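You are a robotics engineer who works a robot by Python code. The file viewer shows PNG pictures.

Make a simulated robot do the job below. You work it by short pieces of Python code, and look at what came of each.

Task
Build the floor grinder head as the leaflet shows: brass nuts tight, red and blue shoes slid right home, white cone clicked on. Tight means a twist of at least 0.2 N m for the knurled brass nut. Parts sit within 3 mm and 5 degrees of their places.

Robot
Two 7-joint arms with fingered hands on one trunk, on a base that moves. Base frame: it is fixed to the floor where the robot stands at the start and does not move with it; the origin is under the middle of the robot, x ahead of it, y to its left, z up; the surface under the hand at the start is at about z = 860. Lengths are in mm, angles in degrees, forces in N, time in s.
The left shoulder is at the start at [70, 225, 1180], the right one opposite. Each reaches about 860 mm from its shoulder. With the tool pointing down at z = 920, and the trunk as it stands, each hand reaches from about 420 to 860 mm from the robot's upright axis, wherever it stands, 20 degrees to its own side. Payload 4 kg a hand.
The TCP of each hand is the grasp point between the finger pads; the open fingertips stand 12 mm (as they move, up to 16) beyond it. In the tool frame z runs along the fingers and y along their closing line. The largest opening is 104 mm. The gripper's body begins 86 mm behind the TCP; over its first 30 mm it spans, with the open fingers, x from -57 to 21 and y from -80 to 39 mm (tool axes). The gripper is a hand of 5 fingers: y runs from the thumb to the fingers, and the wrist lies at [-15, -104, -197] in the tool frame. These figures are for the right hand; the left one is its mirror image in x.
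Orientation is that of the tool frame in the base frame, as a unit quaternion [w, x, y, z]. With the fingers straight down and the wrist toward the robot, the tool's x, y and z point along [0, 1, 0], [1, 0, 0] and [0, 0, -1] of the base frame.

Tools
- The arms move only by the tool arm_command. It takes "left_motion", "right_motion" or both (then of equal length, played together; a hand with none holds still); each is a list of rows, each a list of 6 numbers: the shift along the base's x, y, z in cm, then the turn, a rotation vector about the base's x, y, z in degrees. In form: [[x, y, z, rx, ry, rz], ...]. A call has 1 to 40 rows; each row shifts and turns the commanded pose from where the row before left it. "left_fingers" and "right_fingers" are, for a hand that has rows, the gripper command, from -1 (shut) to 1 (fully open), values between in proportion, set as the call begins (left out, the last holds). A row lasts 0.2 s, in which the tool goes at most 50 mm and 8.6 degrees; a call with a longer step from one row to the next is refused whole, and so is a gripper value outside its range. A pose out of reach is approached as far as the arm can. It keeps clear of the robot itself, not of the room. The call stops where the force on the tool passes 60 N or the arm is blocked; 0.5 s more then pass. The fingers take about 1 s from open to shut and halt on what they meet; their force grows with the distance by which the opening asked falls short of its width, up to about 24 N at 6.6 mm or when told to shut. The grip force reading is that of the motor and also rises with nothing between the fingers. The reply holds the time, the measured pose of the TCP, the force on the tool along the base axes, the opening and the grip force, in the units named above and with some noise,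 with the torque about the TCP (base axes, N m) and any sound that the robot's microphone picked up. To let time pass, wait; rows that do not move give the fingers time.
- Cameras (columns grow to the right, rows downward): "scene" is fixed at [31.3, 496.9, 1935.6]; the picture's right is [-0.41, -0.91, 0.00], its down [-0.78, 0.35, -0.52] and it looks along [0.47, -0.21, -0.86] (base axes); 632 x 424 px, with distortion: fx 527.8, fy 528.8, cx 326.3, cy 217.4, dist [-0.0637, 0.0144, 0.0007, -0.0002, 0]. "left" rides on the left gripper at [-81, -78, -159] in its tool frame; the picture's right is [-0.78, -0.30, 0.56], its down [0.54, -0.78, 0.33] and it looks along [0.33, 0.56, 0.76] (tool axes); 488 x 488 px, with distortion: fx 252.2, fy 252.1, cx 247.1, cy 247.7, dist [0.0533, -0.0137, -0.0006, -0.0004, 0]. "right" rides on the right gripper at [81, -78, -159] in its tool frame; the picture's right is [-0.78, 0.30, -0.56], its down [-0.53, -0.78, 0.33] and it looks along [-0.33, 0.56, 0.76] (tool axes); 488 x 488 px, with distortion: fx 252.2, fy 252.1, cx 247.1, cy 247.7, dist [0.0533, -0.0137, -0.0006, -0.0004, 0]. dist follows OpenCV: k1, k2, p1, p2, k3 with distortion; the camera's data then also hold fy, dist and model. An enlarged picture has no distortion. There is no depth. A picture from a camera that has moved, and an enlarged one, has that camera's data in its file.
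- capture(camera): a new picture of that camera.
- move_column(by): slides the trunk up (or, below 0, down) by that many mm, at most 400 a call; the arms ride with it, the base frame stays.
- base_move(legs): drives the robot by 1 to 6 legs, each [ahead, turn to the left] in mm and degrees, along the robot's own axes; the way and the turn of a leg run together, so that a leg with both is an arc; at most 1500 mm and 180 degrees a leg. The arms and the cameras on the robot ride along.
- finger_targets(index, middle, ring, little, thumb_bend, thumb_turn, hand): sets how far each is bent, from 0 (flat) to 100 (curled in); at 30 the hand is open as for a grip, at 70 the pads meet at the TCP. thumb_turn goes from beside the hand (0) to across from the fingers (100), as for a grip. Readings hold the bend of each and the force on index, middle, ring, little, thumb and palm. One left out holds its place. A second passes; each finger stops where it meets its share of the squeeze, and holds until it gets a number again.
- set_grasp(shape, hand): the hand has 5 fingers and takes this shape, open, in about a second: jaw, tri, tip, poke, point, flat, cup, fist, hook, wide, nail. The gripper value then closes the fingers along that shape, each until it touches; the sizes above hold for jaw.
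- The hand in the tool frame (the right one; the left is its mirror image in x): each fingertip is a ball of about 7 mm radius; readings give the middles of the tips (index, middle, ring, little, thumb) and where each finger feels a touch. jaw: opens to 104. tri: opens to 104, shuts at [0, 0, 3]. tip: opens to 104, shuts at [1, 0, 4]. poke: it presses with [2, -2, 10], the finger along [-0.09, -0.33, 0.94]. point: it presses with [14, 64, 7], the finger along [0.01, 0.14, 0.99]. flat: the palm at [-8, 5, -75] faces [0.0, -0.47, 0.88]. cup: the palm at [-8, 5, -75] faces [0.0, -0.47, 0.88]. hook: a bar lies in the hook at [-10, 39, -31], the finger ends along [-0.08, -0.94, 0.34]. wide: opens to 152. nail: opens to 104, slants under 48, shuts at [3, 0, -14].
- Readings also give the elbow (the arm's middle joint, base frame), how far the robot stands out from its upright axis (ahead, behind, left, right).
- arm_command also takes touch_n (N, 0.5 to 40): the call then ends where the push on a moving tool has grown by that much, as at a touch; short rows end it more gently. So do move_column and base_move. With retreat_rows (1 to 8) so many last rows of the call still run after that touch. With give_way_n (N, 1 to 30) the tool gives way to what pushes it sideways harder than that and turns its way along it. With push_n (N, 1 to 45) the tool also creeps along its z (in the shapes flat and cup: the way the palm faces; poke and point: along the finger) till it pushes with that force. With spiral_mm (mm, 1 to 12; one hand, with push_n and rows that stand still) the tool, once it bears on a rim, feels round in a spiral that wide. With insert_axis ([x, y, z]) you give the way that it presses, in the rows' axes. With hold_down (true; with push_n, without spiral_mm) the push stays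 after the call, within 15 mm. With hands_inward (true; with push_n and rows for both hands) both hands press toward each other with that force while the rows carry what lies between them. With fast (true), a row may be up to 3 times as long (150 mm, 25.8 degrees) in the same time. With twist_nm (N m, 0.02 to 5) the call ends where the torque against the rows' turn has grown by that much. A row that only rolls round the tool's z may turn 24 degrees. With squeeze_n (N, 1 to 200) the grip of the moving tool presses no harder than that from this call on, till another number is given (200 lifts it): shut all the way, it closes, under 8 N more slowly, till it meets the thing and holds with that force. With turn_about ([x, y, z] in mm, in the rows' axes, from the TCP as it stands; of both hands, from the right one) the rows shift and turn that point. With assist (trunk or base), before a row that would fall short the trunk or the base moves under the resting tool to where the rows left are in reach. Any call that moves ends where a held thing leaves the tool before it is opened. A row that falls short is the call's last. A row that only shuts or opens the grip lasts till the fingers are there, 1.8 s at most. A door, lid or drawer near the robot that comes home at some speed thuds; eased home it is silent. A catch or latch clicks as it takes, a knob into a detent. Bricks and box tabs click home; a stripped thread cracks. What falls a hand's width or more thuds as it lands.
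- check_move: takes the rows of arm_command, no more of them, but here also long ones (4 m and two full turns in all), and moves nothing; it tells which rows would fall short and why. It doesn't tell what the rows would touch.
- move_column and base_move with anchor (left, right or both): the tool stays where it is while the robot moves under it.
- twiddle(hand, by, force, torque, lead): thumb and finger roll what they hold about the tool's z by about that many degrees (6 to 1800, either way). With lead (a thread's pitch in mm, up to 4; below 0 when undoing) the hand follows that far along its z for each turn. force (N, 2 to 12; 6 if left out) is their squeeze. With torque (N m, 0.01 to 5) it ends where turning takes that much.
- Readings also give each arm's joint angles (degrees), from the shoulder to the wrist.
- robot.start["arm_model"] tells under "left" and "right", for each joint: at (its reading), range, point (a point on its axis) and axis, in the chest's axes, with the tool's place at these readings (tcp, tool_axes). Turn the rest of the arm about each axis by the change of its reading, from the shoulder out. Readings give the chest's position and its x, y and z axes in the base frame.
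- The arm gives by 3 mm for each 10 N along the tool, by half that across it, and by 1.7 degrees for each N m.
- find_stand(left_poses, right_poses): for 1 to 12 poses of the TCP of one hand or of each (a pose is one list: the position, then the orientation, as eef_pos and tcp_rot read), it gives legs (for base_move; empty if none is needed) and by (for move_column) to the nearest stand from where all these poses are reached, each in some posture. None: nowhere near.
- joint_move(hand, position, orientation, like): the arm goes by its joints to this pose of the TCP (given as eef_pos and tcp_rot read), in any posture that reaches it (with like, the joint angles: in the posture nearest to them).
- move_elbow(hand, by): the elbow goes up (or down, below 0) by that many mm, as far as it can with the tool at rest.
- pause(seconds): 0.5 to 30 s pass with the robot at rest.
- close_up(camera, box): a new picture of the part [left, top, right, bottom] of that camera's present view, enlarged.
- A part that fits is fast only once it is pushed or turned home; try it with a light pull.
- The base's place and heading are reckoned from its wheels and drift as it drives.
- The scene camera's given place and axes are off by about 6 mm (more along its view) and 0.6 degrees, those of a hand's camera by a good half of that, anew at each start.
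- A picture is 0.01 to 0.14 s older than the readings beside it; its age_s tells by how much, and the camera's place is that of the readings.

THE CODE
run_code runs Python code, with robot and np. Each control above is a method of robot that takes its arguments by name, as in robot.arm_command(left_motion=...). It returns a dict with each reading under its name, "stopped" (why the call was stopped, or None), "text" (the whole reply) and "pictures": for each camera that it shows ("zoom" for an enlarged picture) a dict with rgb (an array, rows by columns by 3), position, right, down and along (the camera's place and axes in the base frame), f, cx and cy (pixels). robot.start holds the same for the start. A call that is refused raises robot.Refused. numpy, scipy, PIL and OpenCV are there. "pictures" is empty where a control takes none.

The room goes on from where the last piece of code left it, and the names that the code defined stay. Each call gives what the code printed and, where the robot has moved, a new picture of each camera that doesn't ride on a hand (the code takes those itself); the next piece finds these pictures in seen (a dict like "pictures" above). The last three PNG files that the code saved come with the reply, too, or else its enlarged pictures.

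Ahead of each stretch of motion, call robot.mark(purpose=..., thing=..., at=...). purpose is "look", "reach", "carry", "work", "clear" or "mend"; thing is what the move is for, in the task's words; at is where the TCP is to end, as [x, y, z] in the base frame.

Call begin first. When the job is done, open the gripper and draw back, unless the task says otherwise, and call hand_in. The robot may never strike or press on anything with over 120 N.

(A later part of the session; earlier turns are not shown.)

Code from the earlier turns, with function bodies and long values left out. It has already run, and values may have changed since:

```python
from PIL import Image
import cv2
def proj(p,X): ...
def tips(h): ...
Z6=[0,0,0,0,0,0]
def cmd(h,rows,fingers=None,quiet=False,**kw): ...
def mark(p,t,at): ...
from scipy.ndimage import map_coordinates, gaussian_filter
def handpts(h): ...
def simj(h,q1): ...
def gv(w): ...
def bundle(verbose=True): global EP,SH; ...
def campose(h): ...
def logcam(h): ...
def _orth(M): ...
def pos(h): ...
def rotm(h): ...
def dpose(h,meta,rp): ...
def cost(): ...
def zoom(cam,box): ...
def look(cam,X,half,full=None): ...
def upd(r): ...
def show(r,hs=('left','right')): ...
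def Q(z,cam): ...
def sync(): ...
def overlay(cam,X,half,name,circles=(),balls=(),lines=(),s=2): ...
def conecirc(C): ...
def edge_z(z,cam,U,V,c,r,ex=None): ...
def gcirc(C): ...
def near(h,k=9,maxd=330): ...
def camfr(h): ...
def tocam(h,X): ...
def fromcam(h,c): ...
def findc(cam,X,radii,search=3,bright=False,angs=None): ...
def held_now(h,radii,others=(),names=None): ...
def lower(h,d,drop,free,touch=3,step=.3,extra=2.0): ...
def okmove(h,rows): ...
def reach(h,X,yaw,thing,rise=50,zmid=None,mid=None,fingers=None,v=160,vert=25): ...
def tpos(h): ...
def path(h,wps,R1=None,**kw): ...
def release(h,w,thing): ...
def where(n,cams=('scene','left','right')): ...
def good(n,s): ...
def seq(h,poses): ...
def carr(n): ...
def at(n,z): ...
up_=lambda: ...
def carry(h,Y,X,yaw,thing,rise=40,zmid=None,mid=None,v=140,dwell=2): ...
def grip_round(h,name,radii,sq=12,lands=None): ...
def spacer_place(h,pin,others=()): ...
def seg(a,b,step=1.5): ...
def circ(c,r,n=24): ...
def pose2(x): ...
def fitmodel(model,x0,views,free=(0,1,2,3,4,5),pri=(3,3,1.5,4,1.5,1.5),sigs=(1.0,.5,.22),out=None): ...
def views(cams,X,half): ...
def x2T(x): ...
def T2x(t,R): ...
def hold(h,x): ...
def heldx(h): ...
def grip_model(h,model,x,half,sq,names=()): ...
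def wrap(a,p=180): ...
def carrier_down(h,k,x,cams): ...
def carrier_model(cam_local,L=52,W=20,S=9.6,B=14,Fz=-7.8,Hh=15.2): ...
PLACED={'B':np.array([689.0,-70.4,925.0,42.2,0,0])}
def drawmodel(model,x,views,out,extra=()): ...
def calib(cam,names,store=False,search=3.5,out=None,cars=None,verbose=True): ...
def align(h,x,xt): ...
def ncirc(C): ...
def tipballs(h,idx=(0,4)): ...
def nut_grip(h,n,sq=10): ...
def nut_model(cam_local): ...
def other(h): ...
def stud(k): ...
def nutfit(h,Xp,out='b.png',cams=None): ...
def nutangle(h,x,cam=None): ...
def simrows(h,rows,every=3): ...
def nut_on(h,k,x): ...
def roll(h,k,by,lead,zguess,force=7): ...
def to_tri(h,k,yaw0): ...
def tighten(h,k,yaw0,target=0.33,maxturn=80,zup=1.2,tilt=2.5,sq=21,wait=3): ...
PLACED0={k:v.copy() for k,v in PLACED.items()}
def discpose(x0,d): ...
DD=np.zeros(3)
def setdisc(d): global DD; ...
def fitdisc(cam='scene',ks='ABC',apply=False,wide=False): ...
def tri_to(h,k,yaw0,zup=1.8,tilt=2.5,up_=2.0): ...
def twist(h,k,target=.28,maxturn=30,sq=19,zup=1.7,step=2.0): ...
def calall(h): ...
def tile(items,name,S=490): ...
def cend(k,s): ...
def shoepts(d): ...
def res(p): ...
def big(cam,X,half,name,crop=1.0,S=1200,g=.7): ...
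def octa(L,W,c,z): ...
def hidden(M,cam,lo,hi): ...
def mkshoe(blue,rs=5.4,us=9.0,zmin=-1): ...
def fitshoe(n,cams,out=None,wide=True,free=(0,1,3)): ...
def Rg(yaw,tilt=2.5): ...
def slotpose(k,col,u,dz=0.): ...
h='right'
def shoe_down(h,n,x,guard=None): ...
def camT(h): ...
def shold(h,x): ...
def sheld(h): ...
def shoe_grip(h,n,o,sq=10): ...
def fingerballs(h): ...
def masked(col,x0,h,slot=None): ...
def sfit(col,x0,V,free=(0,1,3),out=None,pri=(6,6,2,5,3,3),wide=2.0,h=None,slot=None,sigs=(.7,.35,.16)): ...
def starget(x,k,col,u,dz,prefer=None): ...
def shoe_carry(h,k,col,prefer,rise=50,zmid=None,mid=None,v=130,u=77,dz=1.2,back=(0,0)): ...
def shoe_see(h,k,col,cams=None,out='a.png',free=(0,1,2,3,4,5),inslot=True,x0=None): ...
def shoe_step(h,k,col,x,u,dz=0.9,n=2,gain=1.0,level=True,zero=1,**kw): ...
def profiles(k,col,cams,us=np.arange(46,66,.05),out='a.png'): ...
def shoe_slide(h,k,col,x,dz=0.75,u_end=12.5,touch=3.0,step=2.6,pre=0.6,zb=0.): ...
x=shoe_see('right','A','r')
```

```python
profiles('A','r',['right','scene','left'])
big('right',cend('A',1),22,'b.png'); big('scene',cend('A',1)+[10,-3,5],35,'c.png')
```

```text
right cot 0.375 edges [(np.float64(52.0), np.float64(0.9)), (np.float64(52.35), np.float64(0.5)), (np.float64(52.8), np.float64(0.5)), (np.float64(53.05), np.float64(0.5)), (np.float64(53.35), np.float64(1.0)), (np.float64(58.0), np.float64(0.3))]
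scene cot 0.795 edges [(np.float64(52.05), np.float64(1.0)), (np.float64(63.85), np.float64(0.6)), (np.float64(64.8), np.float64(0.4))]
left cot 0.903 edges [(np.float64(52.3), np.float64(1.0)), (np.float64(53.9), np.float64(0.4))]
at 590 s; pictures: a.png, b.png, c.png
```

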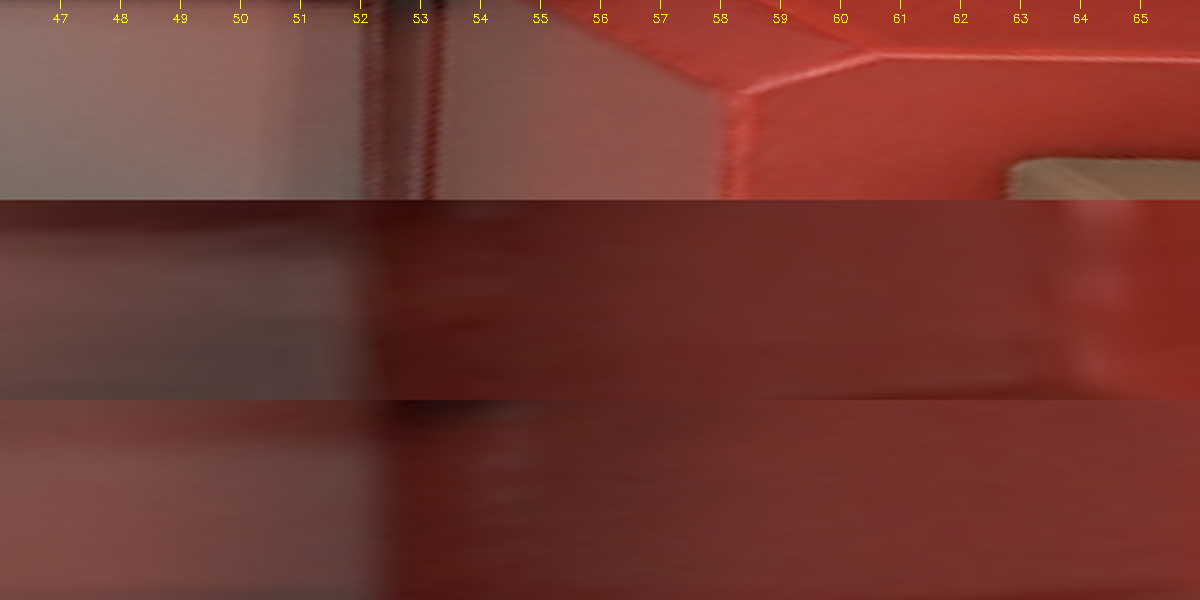

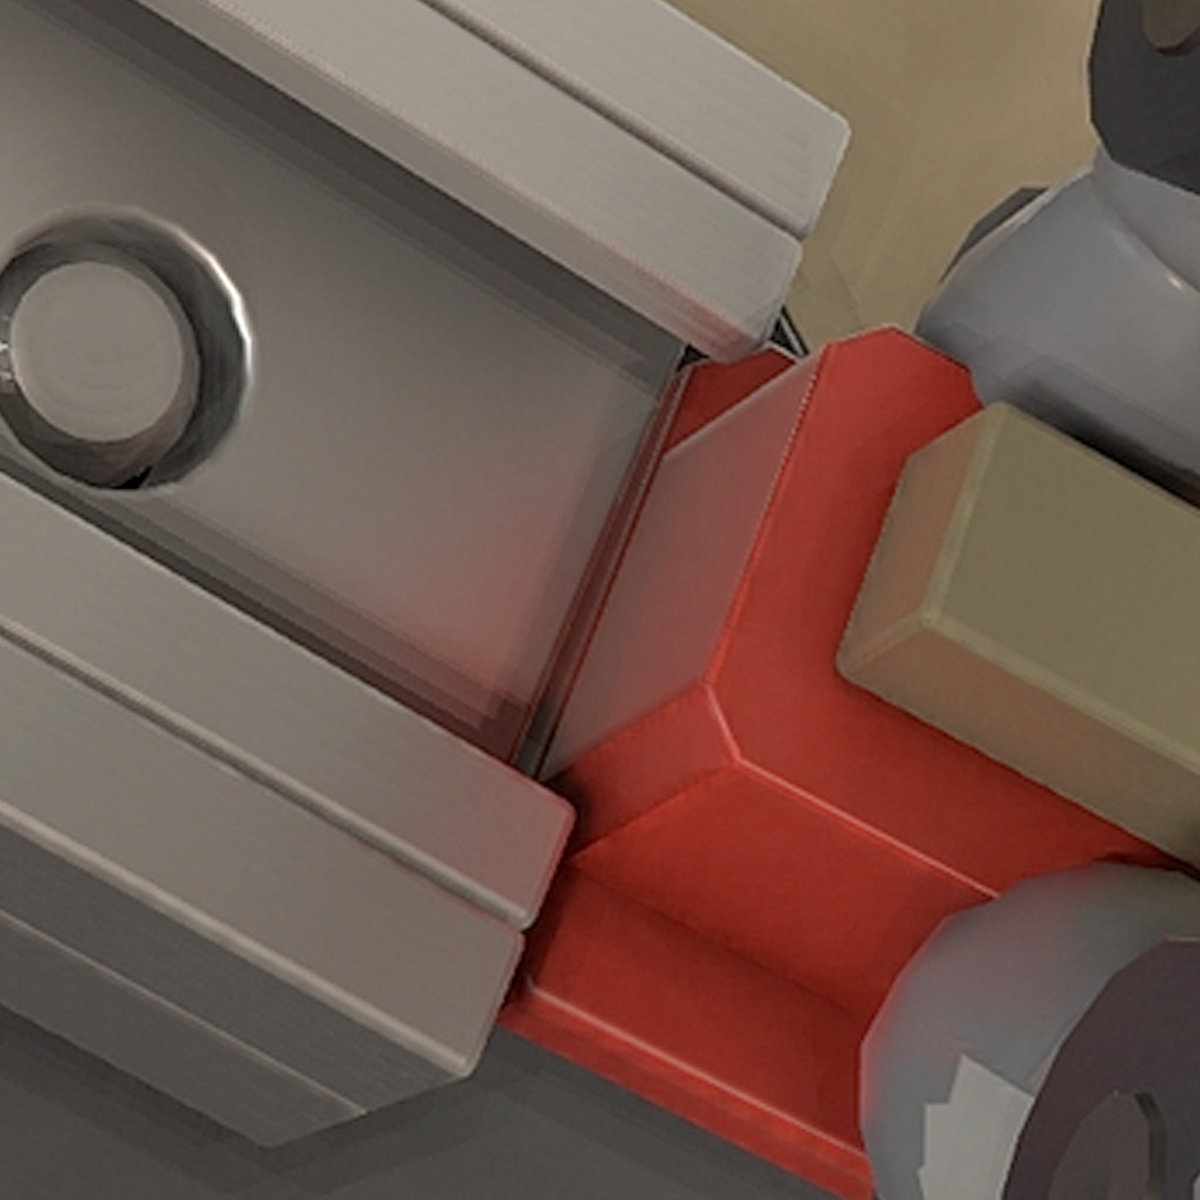

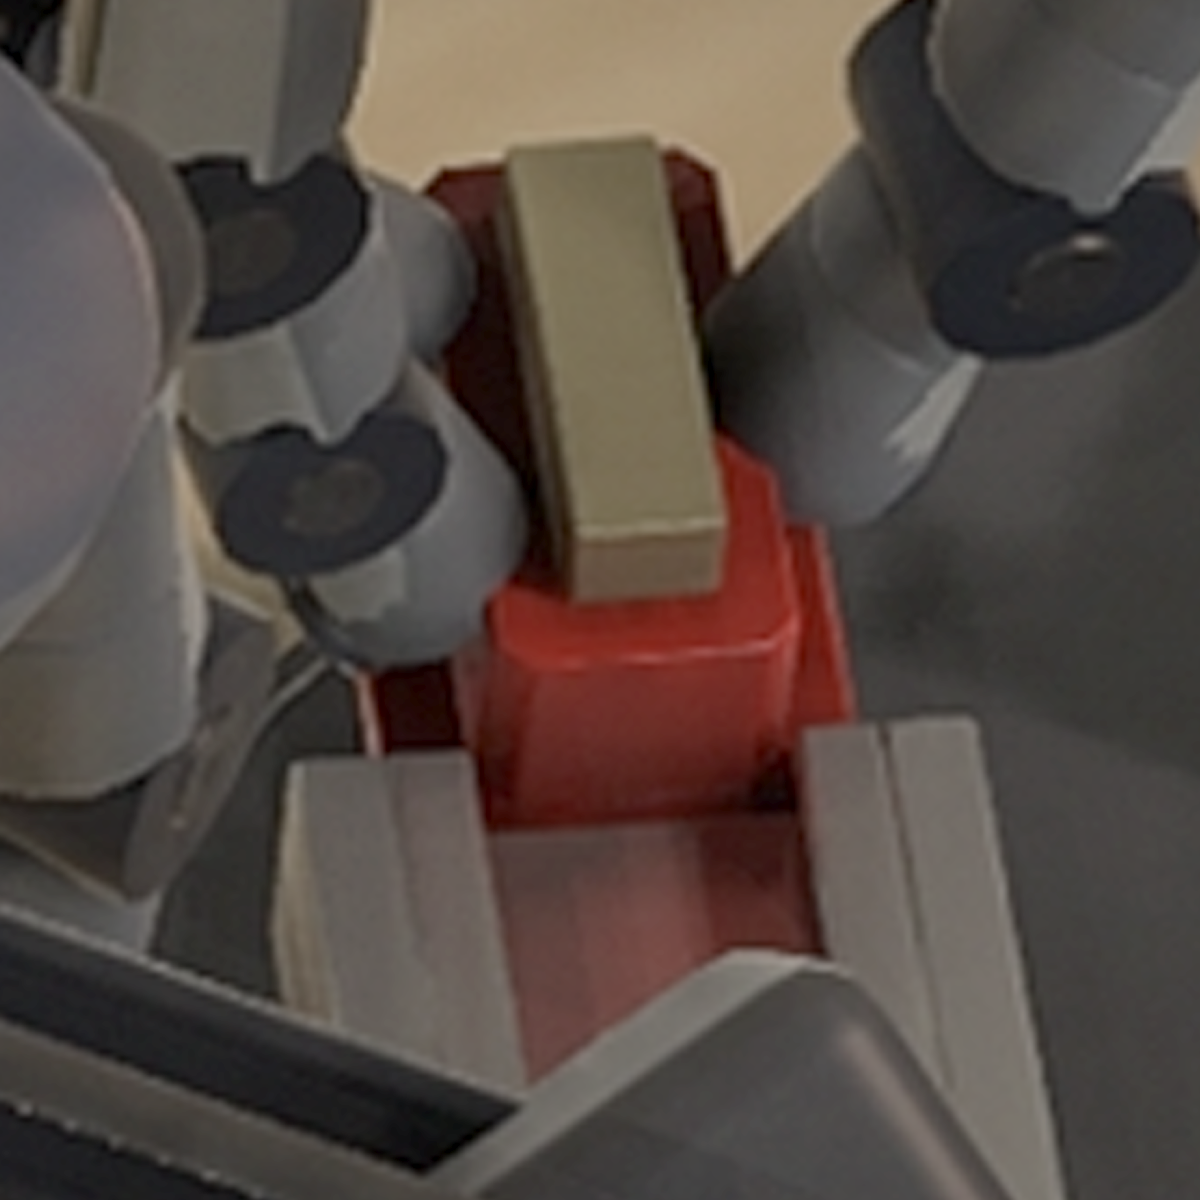

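```python
h='right'; print(((tips(h)-pos(h))@rotm(h)).round(1)[[0,1,4]])
xt,o=slotpose('A','r',0); lat=np.cross([0,0,1],o)
d=np.array([0,0,1.5])+lat*.3+o*.3
r=cmd(h,[[*(d/10/4).tolist(),0,0,0]]*4+[Z6]*2)
x=shoe_see('right','A','r'); profiles('A','r',['right','scene','left'],out='b.png')
print(((tips(h)-pos(h))@rotm(h)).round(1)[[0,1,4]])
```

```text
[[  8.   10.4   4.1]
 [ -9.9   9.8   3.5]
 [ -0.4 -14.8   3.8]]
t 592.4 stopped None
  right [733.3  19.2 936.6] yaw 70.3 z [0.014 0.039] F [1.8, 0.1, -0.9] T [-0.01, -0.03, -0.04] w 10.8 ff [5.1, 3.6, 0.0, 0.0, 8.5, 0.0] q [ 68  27 -64  81  80 -64 -20]
  | left_mean force: [-0.11, -0.07, 0.05]
  | right_mean force: [1.37, -0.41, -1.49]
  | right_touch: [[8.8, 6.0, 3.7], [-9.2, 6.0, 3.1], -, -, [-0.3, -10.4, 3.6]]
  right calib B(0.86) A(1.29) [ 0.28  0.04  0.6  -0.01  0.    0.05]
  left calib B(1.01) A(0.97) C(1.06) [-0.39  0.21 -0.28  0.02 -0.02 -0.07]
score 0.91 moved in hand [ 1.3 -0.9 -1.1  0.6  2.7  1.2] | nose u,lat,z [51.9  -0.9   0.27] tail [87.85 -0.56  2.27] yaw err 0.6 roll 1.2
right cot 0.378 edges [(np.float64(50.35), np.float64(0.3)), (np.float64(51.9), np.float64(1.0)), (np.float64(52.45), np.float64(0.7)), (np.float64(52.9), np.float64(0.5)), (np.float64(53.2), np.float64(0.8)), (np.float64(53.45), np.float64(1.0)), (np.float64(57.8), np.float64(0.3))]
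scene cot 0.795 edges [(np.float64(52.0), np.float64(1.0)), (np.float64(54.25), np.float64(0.3)), (np.float64(64.05), np.float64(0.5)), (np.float64(65.05), np.float64(0.5))]
left cot 0.902 edges [(np.float64(52.3), np.float64(1.0)), (np.float64(54.75), np.float64(0.3))]
[[  8.   10.4   4.1]
 [ -9.9   9.8   3.5]
 [ -0.4 -14.8   3.8]]
at 592 s; pictures: scene, a.png, b.png
```

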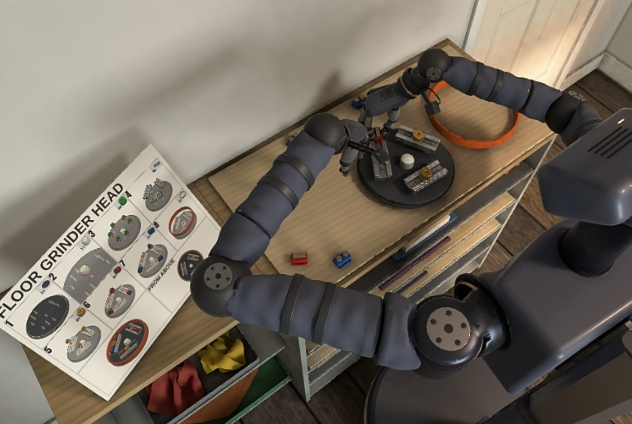

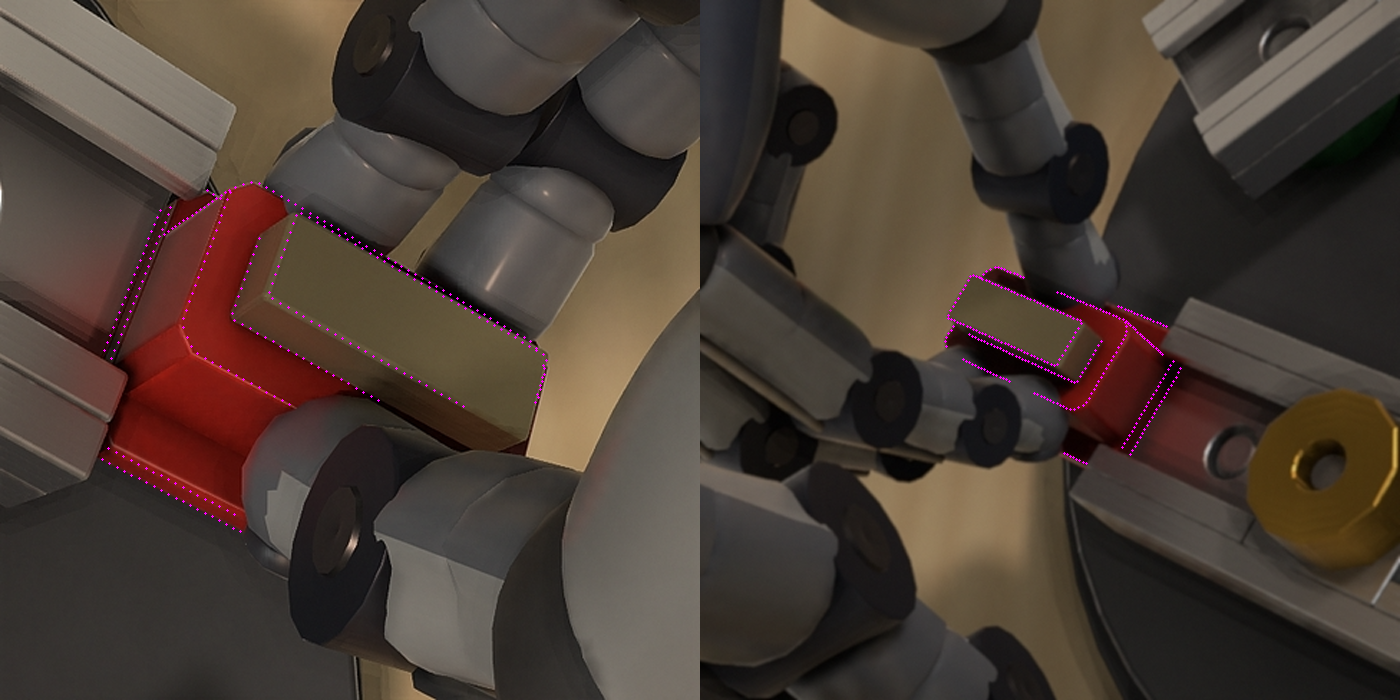

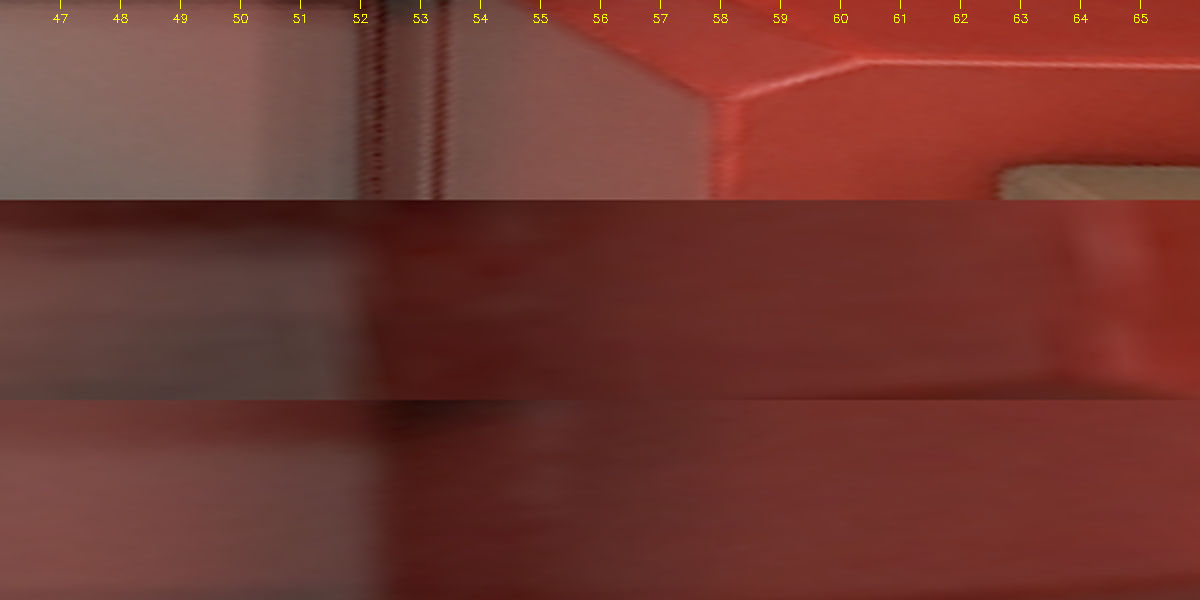

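```python
xt,o=starget(x,'A','r',0,0); lat=np.cross([0,0,1],o)
xw=x.copy(); xw[:3]+=lat*.6+[0,0,.25]+o*.2; xw[4]=x[4]*.3; xw[5]=x[5]*.6
d,rv=align(h,x,xw); print(x.round(2),d.round(2),rv.round(2))
r=cmd(h,[[*(d/10/3).tolist(),*(rv/3).tolist()]]*3+[Z6]*2)
x=shoe_see('right','A','r'); profiles('A','r',['right','scene','left'],out='b.png')
```

```text
[733.24  16.3  918.61 160.47   3.19   1.24] [1.02 0.1  0.29] [1.21 1.94 0.02]
t 593.8 stopped None
  right [733.7  19.6 936.3] yaw 70.2 z [-0.022  0.066] F [0.6, -0.2, -1.5] T [-0.03, 0.02, -0.02] w 11.0 ff [5.3, 3.5, 0.1, 0.1, 8.8, 0.0] q [ 67  26 -63  79  83 -64 -21]
  | left_mean force: [0.17, 0.09, 0.08]
  | right_mean force: [0.16, 0.66, -1.45]
  | right_touch: [[8.7, 5.3, 4.0], [-9.3, 7.3, 2.6], -, -, [-0.2, -11.3, 3.3]]
  right calib B(0.82) A(1.26) [0.08 0.16 0.67 0.   0.01 0.05]
  left calib B(1.01) A(0.98) C(1.06) [-0.56  0.23 -0.26  0.01 -0.01 -0.06]
score 0.88 moved in hand [ 0.8 -0.6 -1.1  3.7  0.5  0.8] | nose u,lat,z [50.62 -1.    1.54] tail [86.53  1.3   0.59] yaw err 3.7 roll 0.1
right cot 0.336 edges [(np.float64(48.9), np.float64(0.7)), (np.float64(50.15), np.float64(0.9)), (np.float64(51.1), np.float64(0.6)), (np.float64(51.7), np.float64(0.6)), (np.float64(52.05), np.float64(1.0)), (np.float64(52.7), np.float64(0.9)), (np.float64(53.35), np.float64(0.3)), (np.float64(57.85), np.float64(0.5)), (np.float64(58.0), np.float64(0.5)), (np.float64(58.4), np.float64(0.6)), (np.float64(60.15), np.float64(0.3)), (np.float64(62.6), np.float64(0.6))]
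scene cot 0.795 edges [(np.float64(51.7), np.float64(0.9)), (np.float64(53.9), np.float64(0.8)), (np.float64(54.8), np.float64(0.3)), (np.float64(56.0), np.float64(0.3)), (np.float64(65.3), np.float64(1.0)), (np.float64(65.85), np.float64(0.6))]
left cot 0.904 edges [(np.float64(46.3), np.float64(0.3)), (np.float64(46.9), np.float64(0.3)), (np.float64(47.45), np.float64(0.3)), (np.float64(48.9), np.float64(0.3)), (np.float64(50.65), np.float64(0.6)), (np.float64(52.0), np.float64(0.8)), (np.float64(54.7), np.float64(1.0)), (np.float64(55.55), np.float64(0.4)), (np.float64(56.3), np.float64(0.4))]
at 594 s; pictures: scene, a.png, b.png
```

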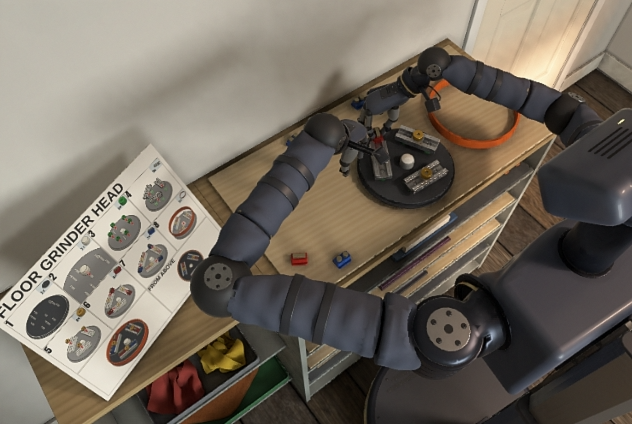

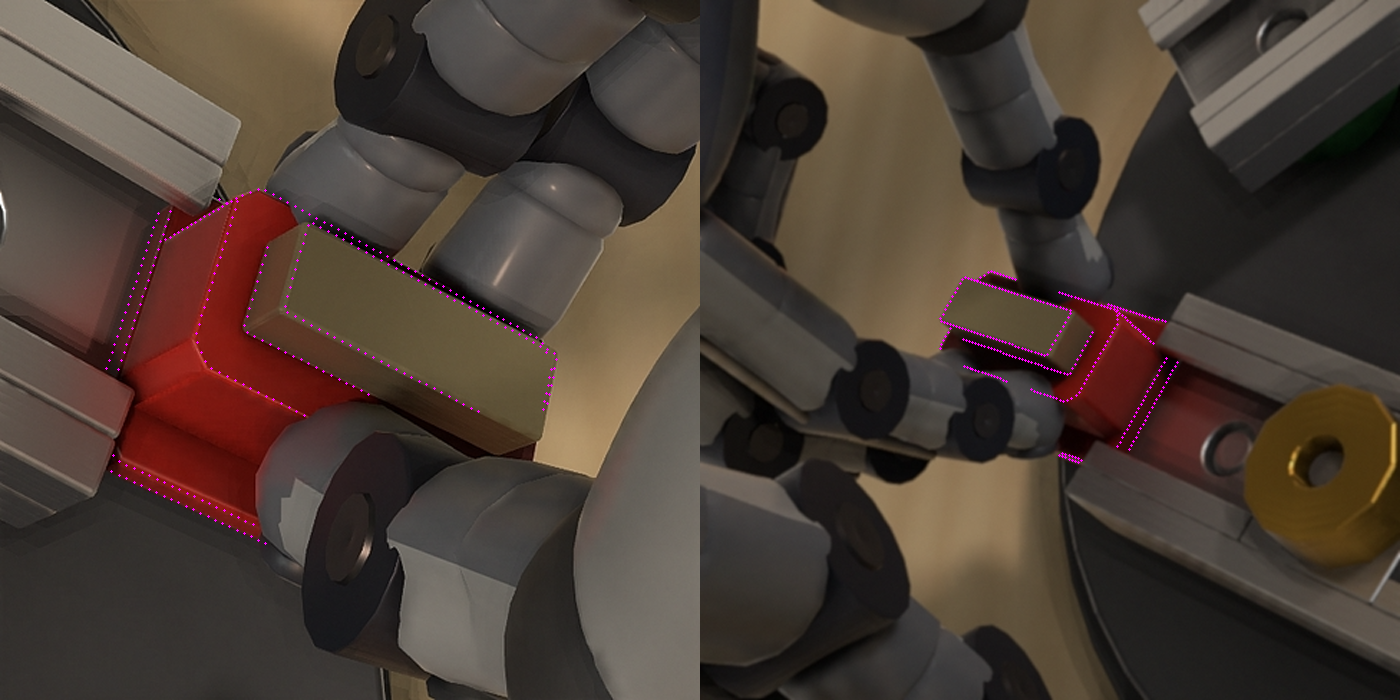

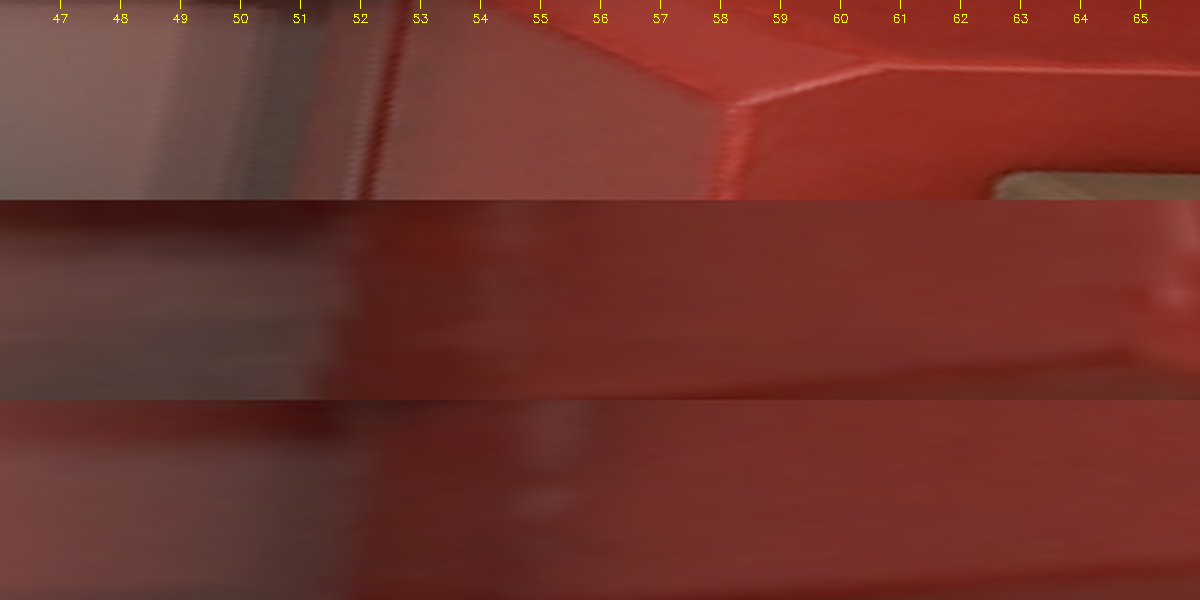

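```python
shold(h,x)
r=shoe_slide('right','A','r',x,dz=.9,pre=.3,touch=3.5)
x=shoe_see('right','A','r')
```

```text
corr [-0.52 -0.04 -0.15] [-0.3 -1.  -3.7] 18
t 597.7 stopped None
  right [699.4  32.2 938.2] yaw 66.7 z [-0.003  0.058] F [1.0, 0.3, 1.1] T [-0.05, 0.0, 0.02] w 8.3 ff [4.8, 3.2, 0.0, 0.1, 7.9, 0.0] q [ 66  29 -65  90  75 -63  -8]
  | right_touch: [[7.3, 5.9, 2.8], [-10.8, 7.3, 6.1], -, -, [0.3, -10.6, 3.2]]
  right calib B(0.81) A(1.02) [-0.43  0.29  0.09 -0.01  0.04  0.08]
  left calib B(0.97) A(0.83) C(1.08) [-0.64  0.38  0.02  0.02 -0.03 -0.08]
score 0.95 moved in hand [-0.1 -1.2 -0.9  0.1 -0.4  3.4] | nose u,lat,z [13.88 -1.15  1.75] tail [49.88 -1.04  1.14] yaw err 0.2 roll 3.8
at 598 s; pictures: scene, a.png
```

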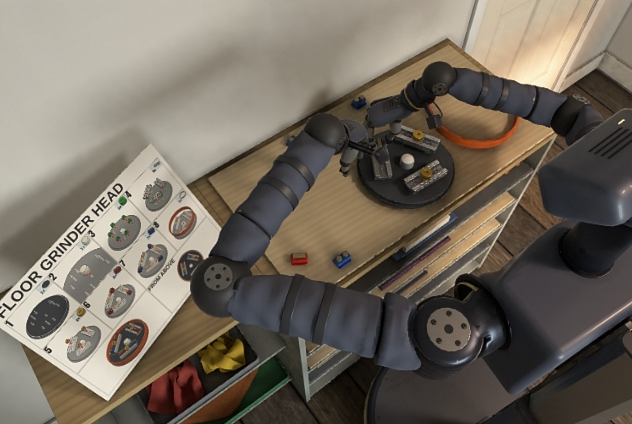

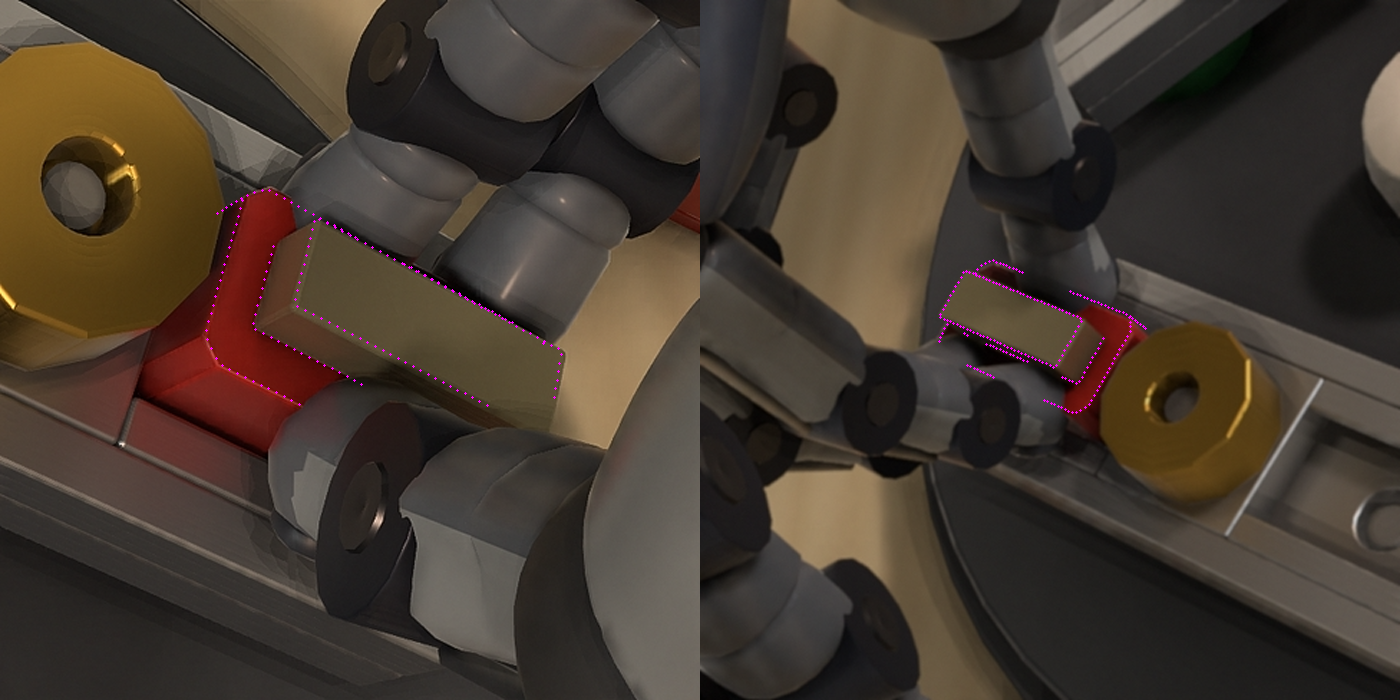

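```python
shold(h,x); xt,o=slotpose('A','r',0); mark('work','red shoe',tpos(h)-o*2)
r=cmd(h,[[*(-o*.07+[0,0,-.012]).tolist(),0,0,0]]*6,touch_n=3.5)
x=shoe_see('right','A','r'); fitdisc('scene','BC')
big('right',slotpose('A','r',20,8)[0][:3],22,'b.png')
```

```text
t 599.2 stopped None
  right [695.7  33.2 937.2] yaw 66.8 z [-0.001  0.058] F [-0.1, 0.0, 1.4] T [-0.01, -0.01, 0.01] w 7.6 ff [4.9, 4.3, 0.1, 0.1, 8.9, 0.1] q [ 66  29 -65  91  75 -63  -7]
  | right_touch: [[9.4, 6.2, 3.3], [-8.6, 7.2, 7.1], -, -, [-1.1, -11.7, 1.2]]
  right calib B(0.84) A(1.01) [ 0.24  0.2   0.54  0.03  0.01 -0.05]
  left calib B(0.96) A(0.81) C(1.07) [-0.02  0.63  0.28  0.08 -0.07 -0.2 ]
score 0.86 moved in hand [-0.8  0.2  0.3 -0.1  0.9  0.3] | nose u,lat,z [10.17 -1.37  1.26] tail [46.17 -1.34  1.31] yaw err 0.1 roll 3.9
  B scene [-0.64  0.27 -0.36] score 1.11
  C scene [-0.76 -0.25 -0.1 ] score 1.33
disc [-1.26  0.12 -2.68] was [-0.55  0.1  -2.7 ]
at 599 s; pictures: scene, a.png, b.png
```

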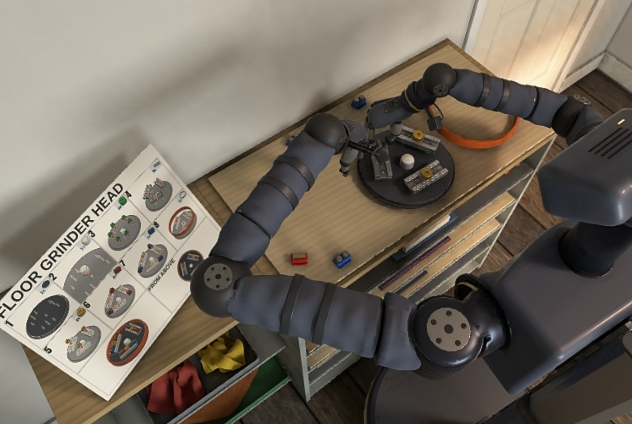

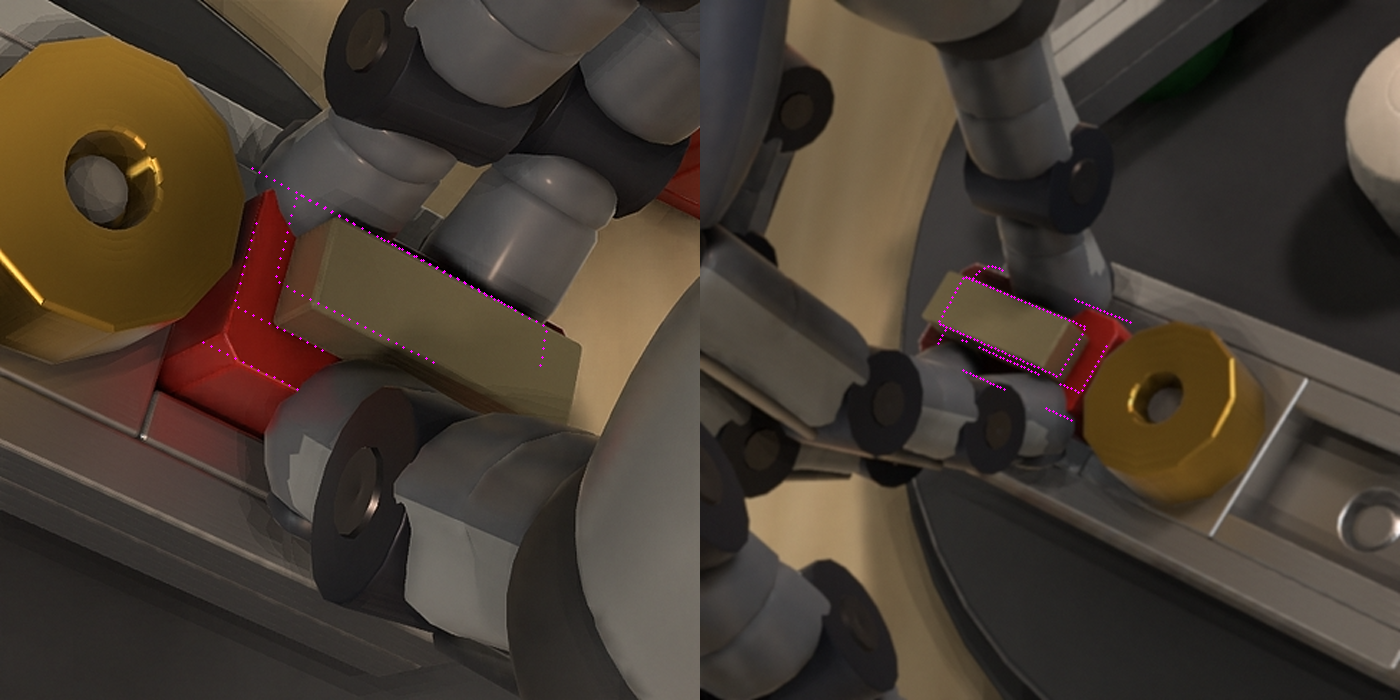

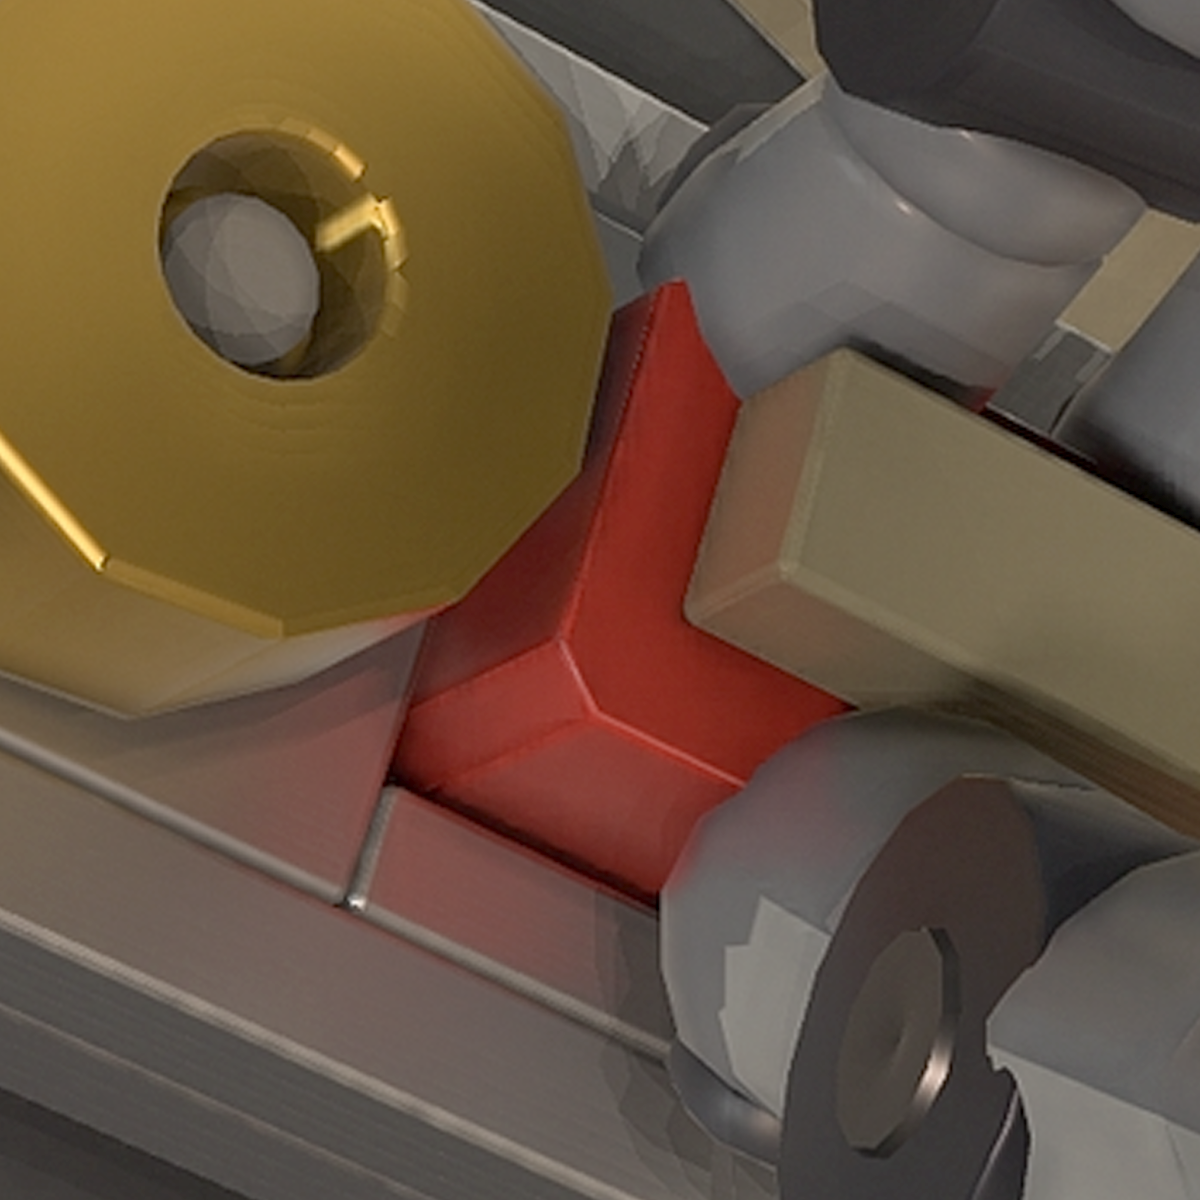

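```python
h='right'
mark('clear','red shoe',pos(h)+[0,0,30])
r=cmd(h,[Z6],gv(31))
def seated(k,col,cams,out='c.png',h=None):
    x0,o=slotpose(k,col,32); V=views(cams,x0[:3]+[0,0,14],30)
    x,s=sfit(col,x0,V,h=h,slot=k,free=(0,1,3),wide=1.5,pri=(4,4,1.5,2,1.5,1.5),out=out,sigs=(.5,.3,.16))
    d=x[:3]-x0[:3]; print(k,col,cams,'short of home %.2f'%(d@o),'lat %.2f'%(d@np.cross([0,0,1],o)),'yaw %.1f'%(x[3]-x0[3]),'score %.2f'%s); return x
calall(h); seated('A','r',['right','left'],h=h)
big('right',slotpose('A','r',24,8)[0][:3],26,'b.png')
```

```text
t 600.5 stopped None
  right [696.2  33.9 935.8] yaw 66.7 z [-0.004  0.057] F [-0.6, -0.1, 2.4] T [-0.02, 0.05, 0.0] w 29.9 ff [0.0, 0.0, 0.0, 0.0, 0.0, 0.1] q [ 65  29 -65  91  75 -63  -7]
  | left_mean force: [0.13, -0.02, -0.03]
  | right_mean force: [0.19, 0.08, 2.56]
  right calib A(1.00) [ 0.05 -0.24 -0.03 -0.01  0.   -0.02]
  left calib B(0.90) A(0.82) C(1.07) [ 0.18  0.91  0.4   0.11 -0.09 -0.26]
A r ['right', 'left'] short of home 0.62 lat 0.20 yaw -0.1 score 0.82
at 606 s; pictures: scene, c.png, b.png
```

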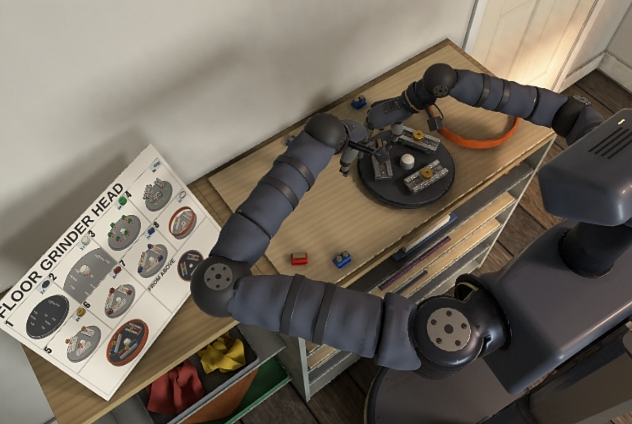

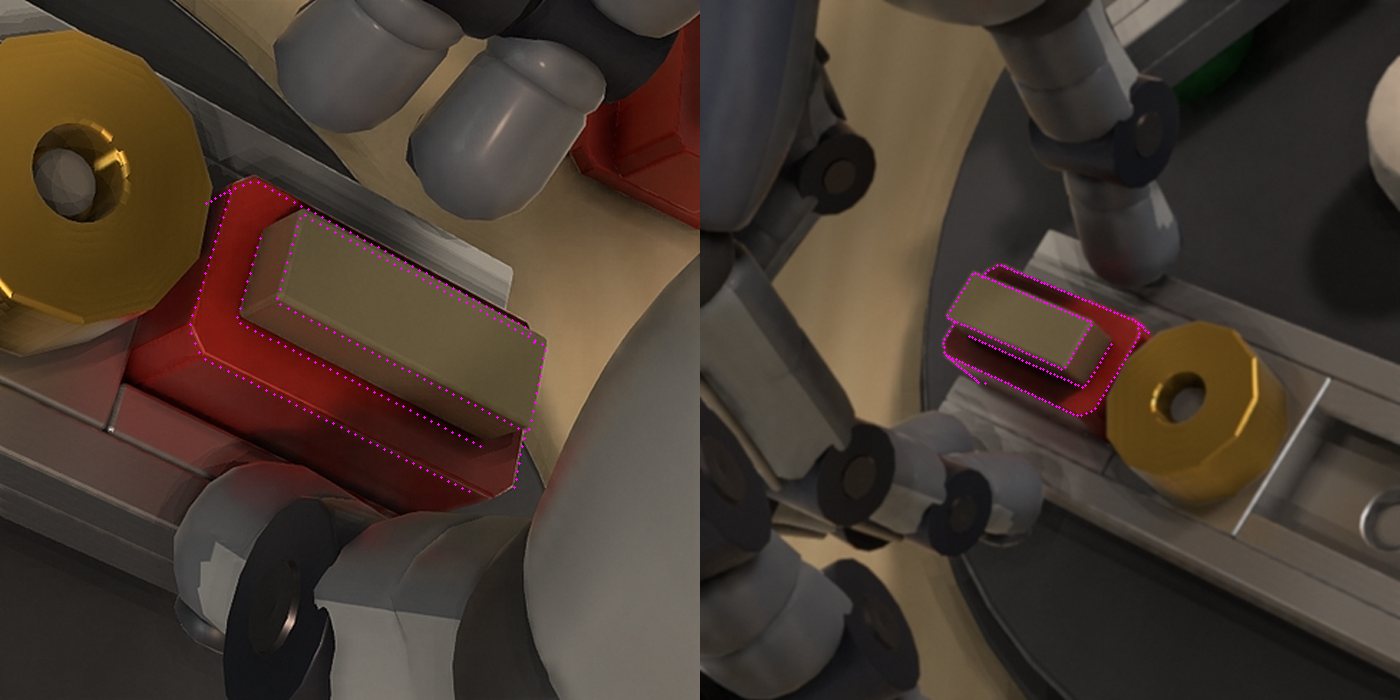

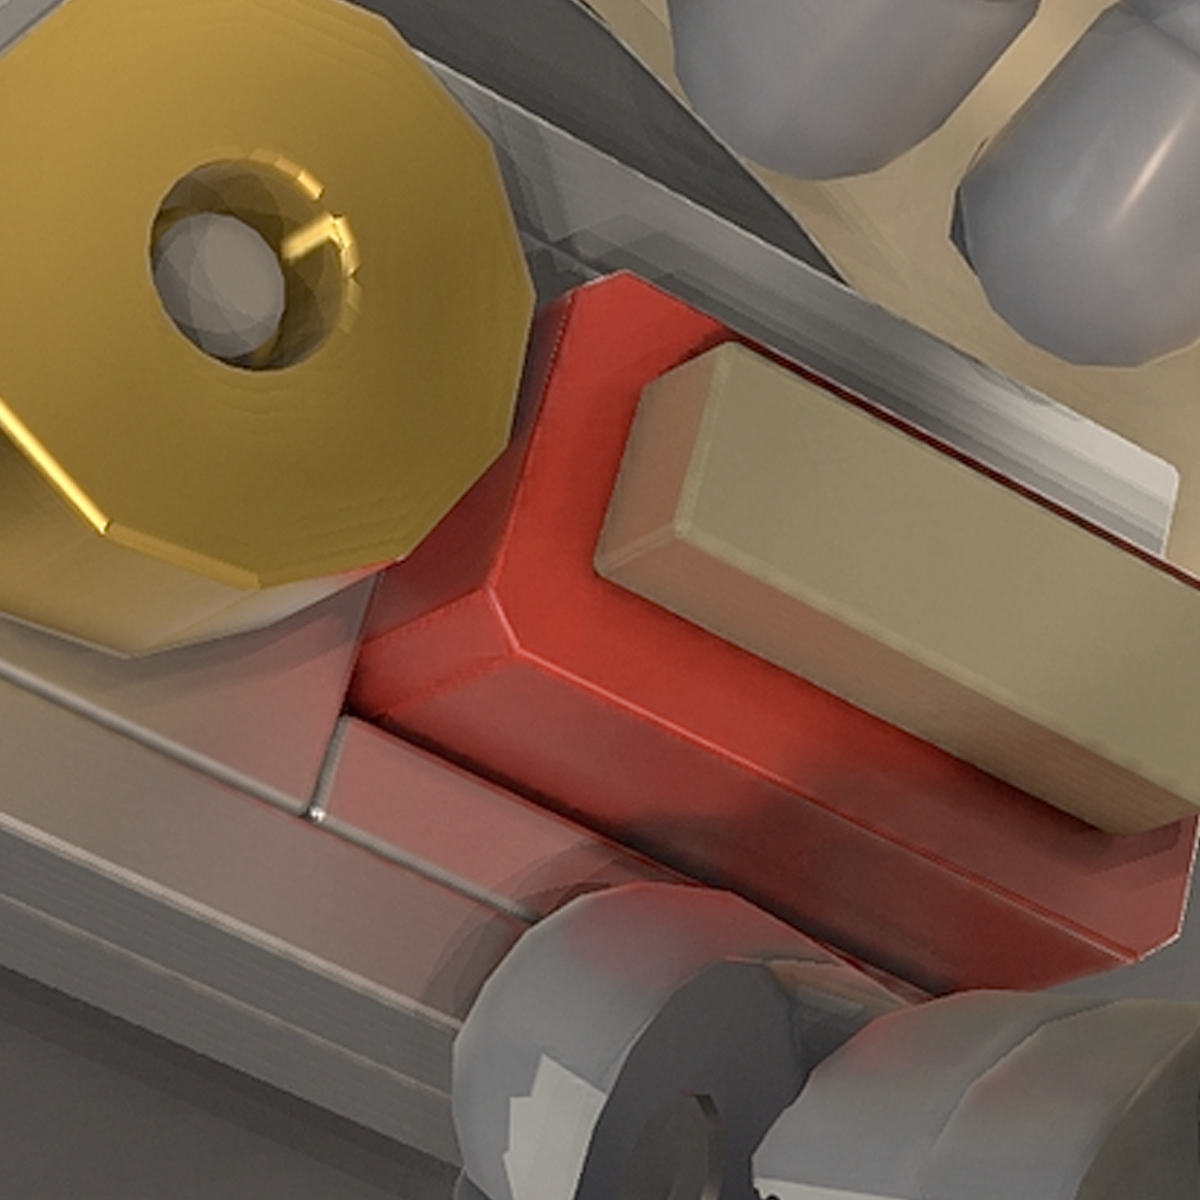

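```python
fitdisc('scene','ABC'); fitdisc('left','ABC')
x0,o=slotpose('A','r',32); V=views(['right','left','scene'],x0[:3]+[0,0,14],30)
x,s=sfit('r',x0+[0,0,.5,0,0,0],V,h='right',slot='A',free=(0,1,2,3,4,5),wide=1.0,pri=(4,4,3,2,3,3),out='a.png',sigs=(.5,.3,.16)); print((x-x0).round(2),(x-x0)[:3]@o,s)
print(r['text'])
T=tips('right')-pos('right')+tpos('right'); print(T.round(1))
big('left',T[4]-[0,0,5],22,'b.png'); big('scene',T[4]+[0,0,40],120,'c.png')
```

```text
A scene [-1.36 -0.02  0.17] score 0.84
  B scene [-0.27  0.67 -0.91] score 1.09
  C scene [-0.85 -0.5   0.12] score 1.33
disc [-1.38  0.15 -2.49] was [-0.55  0.1  -2.7 ]
  A left [-0.32  0.16 -0.07] score 0.77
  B left [ 0.54  0.79 -1.2 ] score 0.89
  C left [ 0.13 -0.12 -0.01] score 1.06
disc [-0.19  0.42 -2.75] was [-0.55  0.1  -2.7 ]
[-0.23  0.08  1.12  0.18  0.32 -0.53] -0.24057953462591156 0.9444564288194497
t: 600.5
left_eef_pos: [615.4, 152.8, 1034.8]
left_tcp_rot: [-0.001, 0.94, 0.341, 0.001]
left_force: [-1.0, -0.9, 0.8]
left_mean force: [0.13, -0.02, -0.03]
left_torque: [-0.01, -0.01, -0.01]
left_gripper_width: 40.0
left_finger_force: 0.0
left_shape: tri
left_bend: [54.0, 55.0, 95.0, 96.0, 55.0, 100.0]
left_finger forces: [0.1, 0.0, 0.0, 0.0, 0.0, 0.1]
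left_fingertips: [[-8.9, 27.1, 4.1], [9.1, 27.4, 3.4], [24.4, -7.5, -55.1], [36.3, -9.1, -61.7], [0.3, -27.9, 3.1]]
left_joint angles: [95.0, 50.3, -87.5, 113.2, 89.6, -57.9, 9.6]
left_elbow: [379.5, 494.6, 1203.3]
right_eef_pos: [696.2, 33.9, 935.8]
right_tcp_rot: [-0.007, 0.202, 0.979, 0.027]
right_force: [-0.6, -0.1, 2.4]
right_mean force: [0.19, 0.08, 2.56]
right_torque: [-0.02, 0.05, 0.0]
right_gripper_width: 29.9
right_finger_force: 0.1
right_shape: tri
right_bend: [57.0, 58.0, 95.0, 96.0, 59.0, 100.0]
right_finger forces: [0.0, 0.0, 0.0, 0.0, 0.0, 0.1]
right_fingertips: [[8.9, 22.3, 4.2], [-9.1, 22.2, 3.8], [-23.8, -7.5, -55.8], [-35.5, -8.3, -62.5], [0.0, -23.6, 2.8]]
right_joint angles: [65.4, 29.0, -64.7, 91.1, 74.7, -62.9, -7.4]
right_elbow: [497.8, -334.5, 1066.6]
right joints allow a turn about the tool's z of: [100.0, -110.0]
trunk travel left (down, up): [-680.0, 260.0]
robot x, y, heading: [122.6, 6.7, 5.0]
stands out: [636.0, 270.0, 532.0, 447.0]
chest position: [125.8, 5.8, 1185.9]
chest axes: [[0.9964, 0.0848, 0.0001], [-0.0848, 0.9964, 0.0], [-0.0001, 0.0, 1.0]]
[[696.9  57.8 932.9]
 [713.4  50.6 932.9]
 [715.4  14.2 990.5]
 [725.8   8.5 996.8]
 [686.9  12.1 931.8]]
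at 616 s; pictures: a.png, b.png, c.png
```

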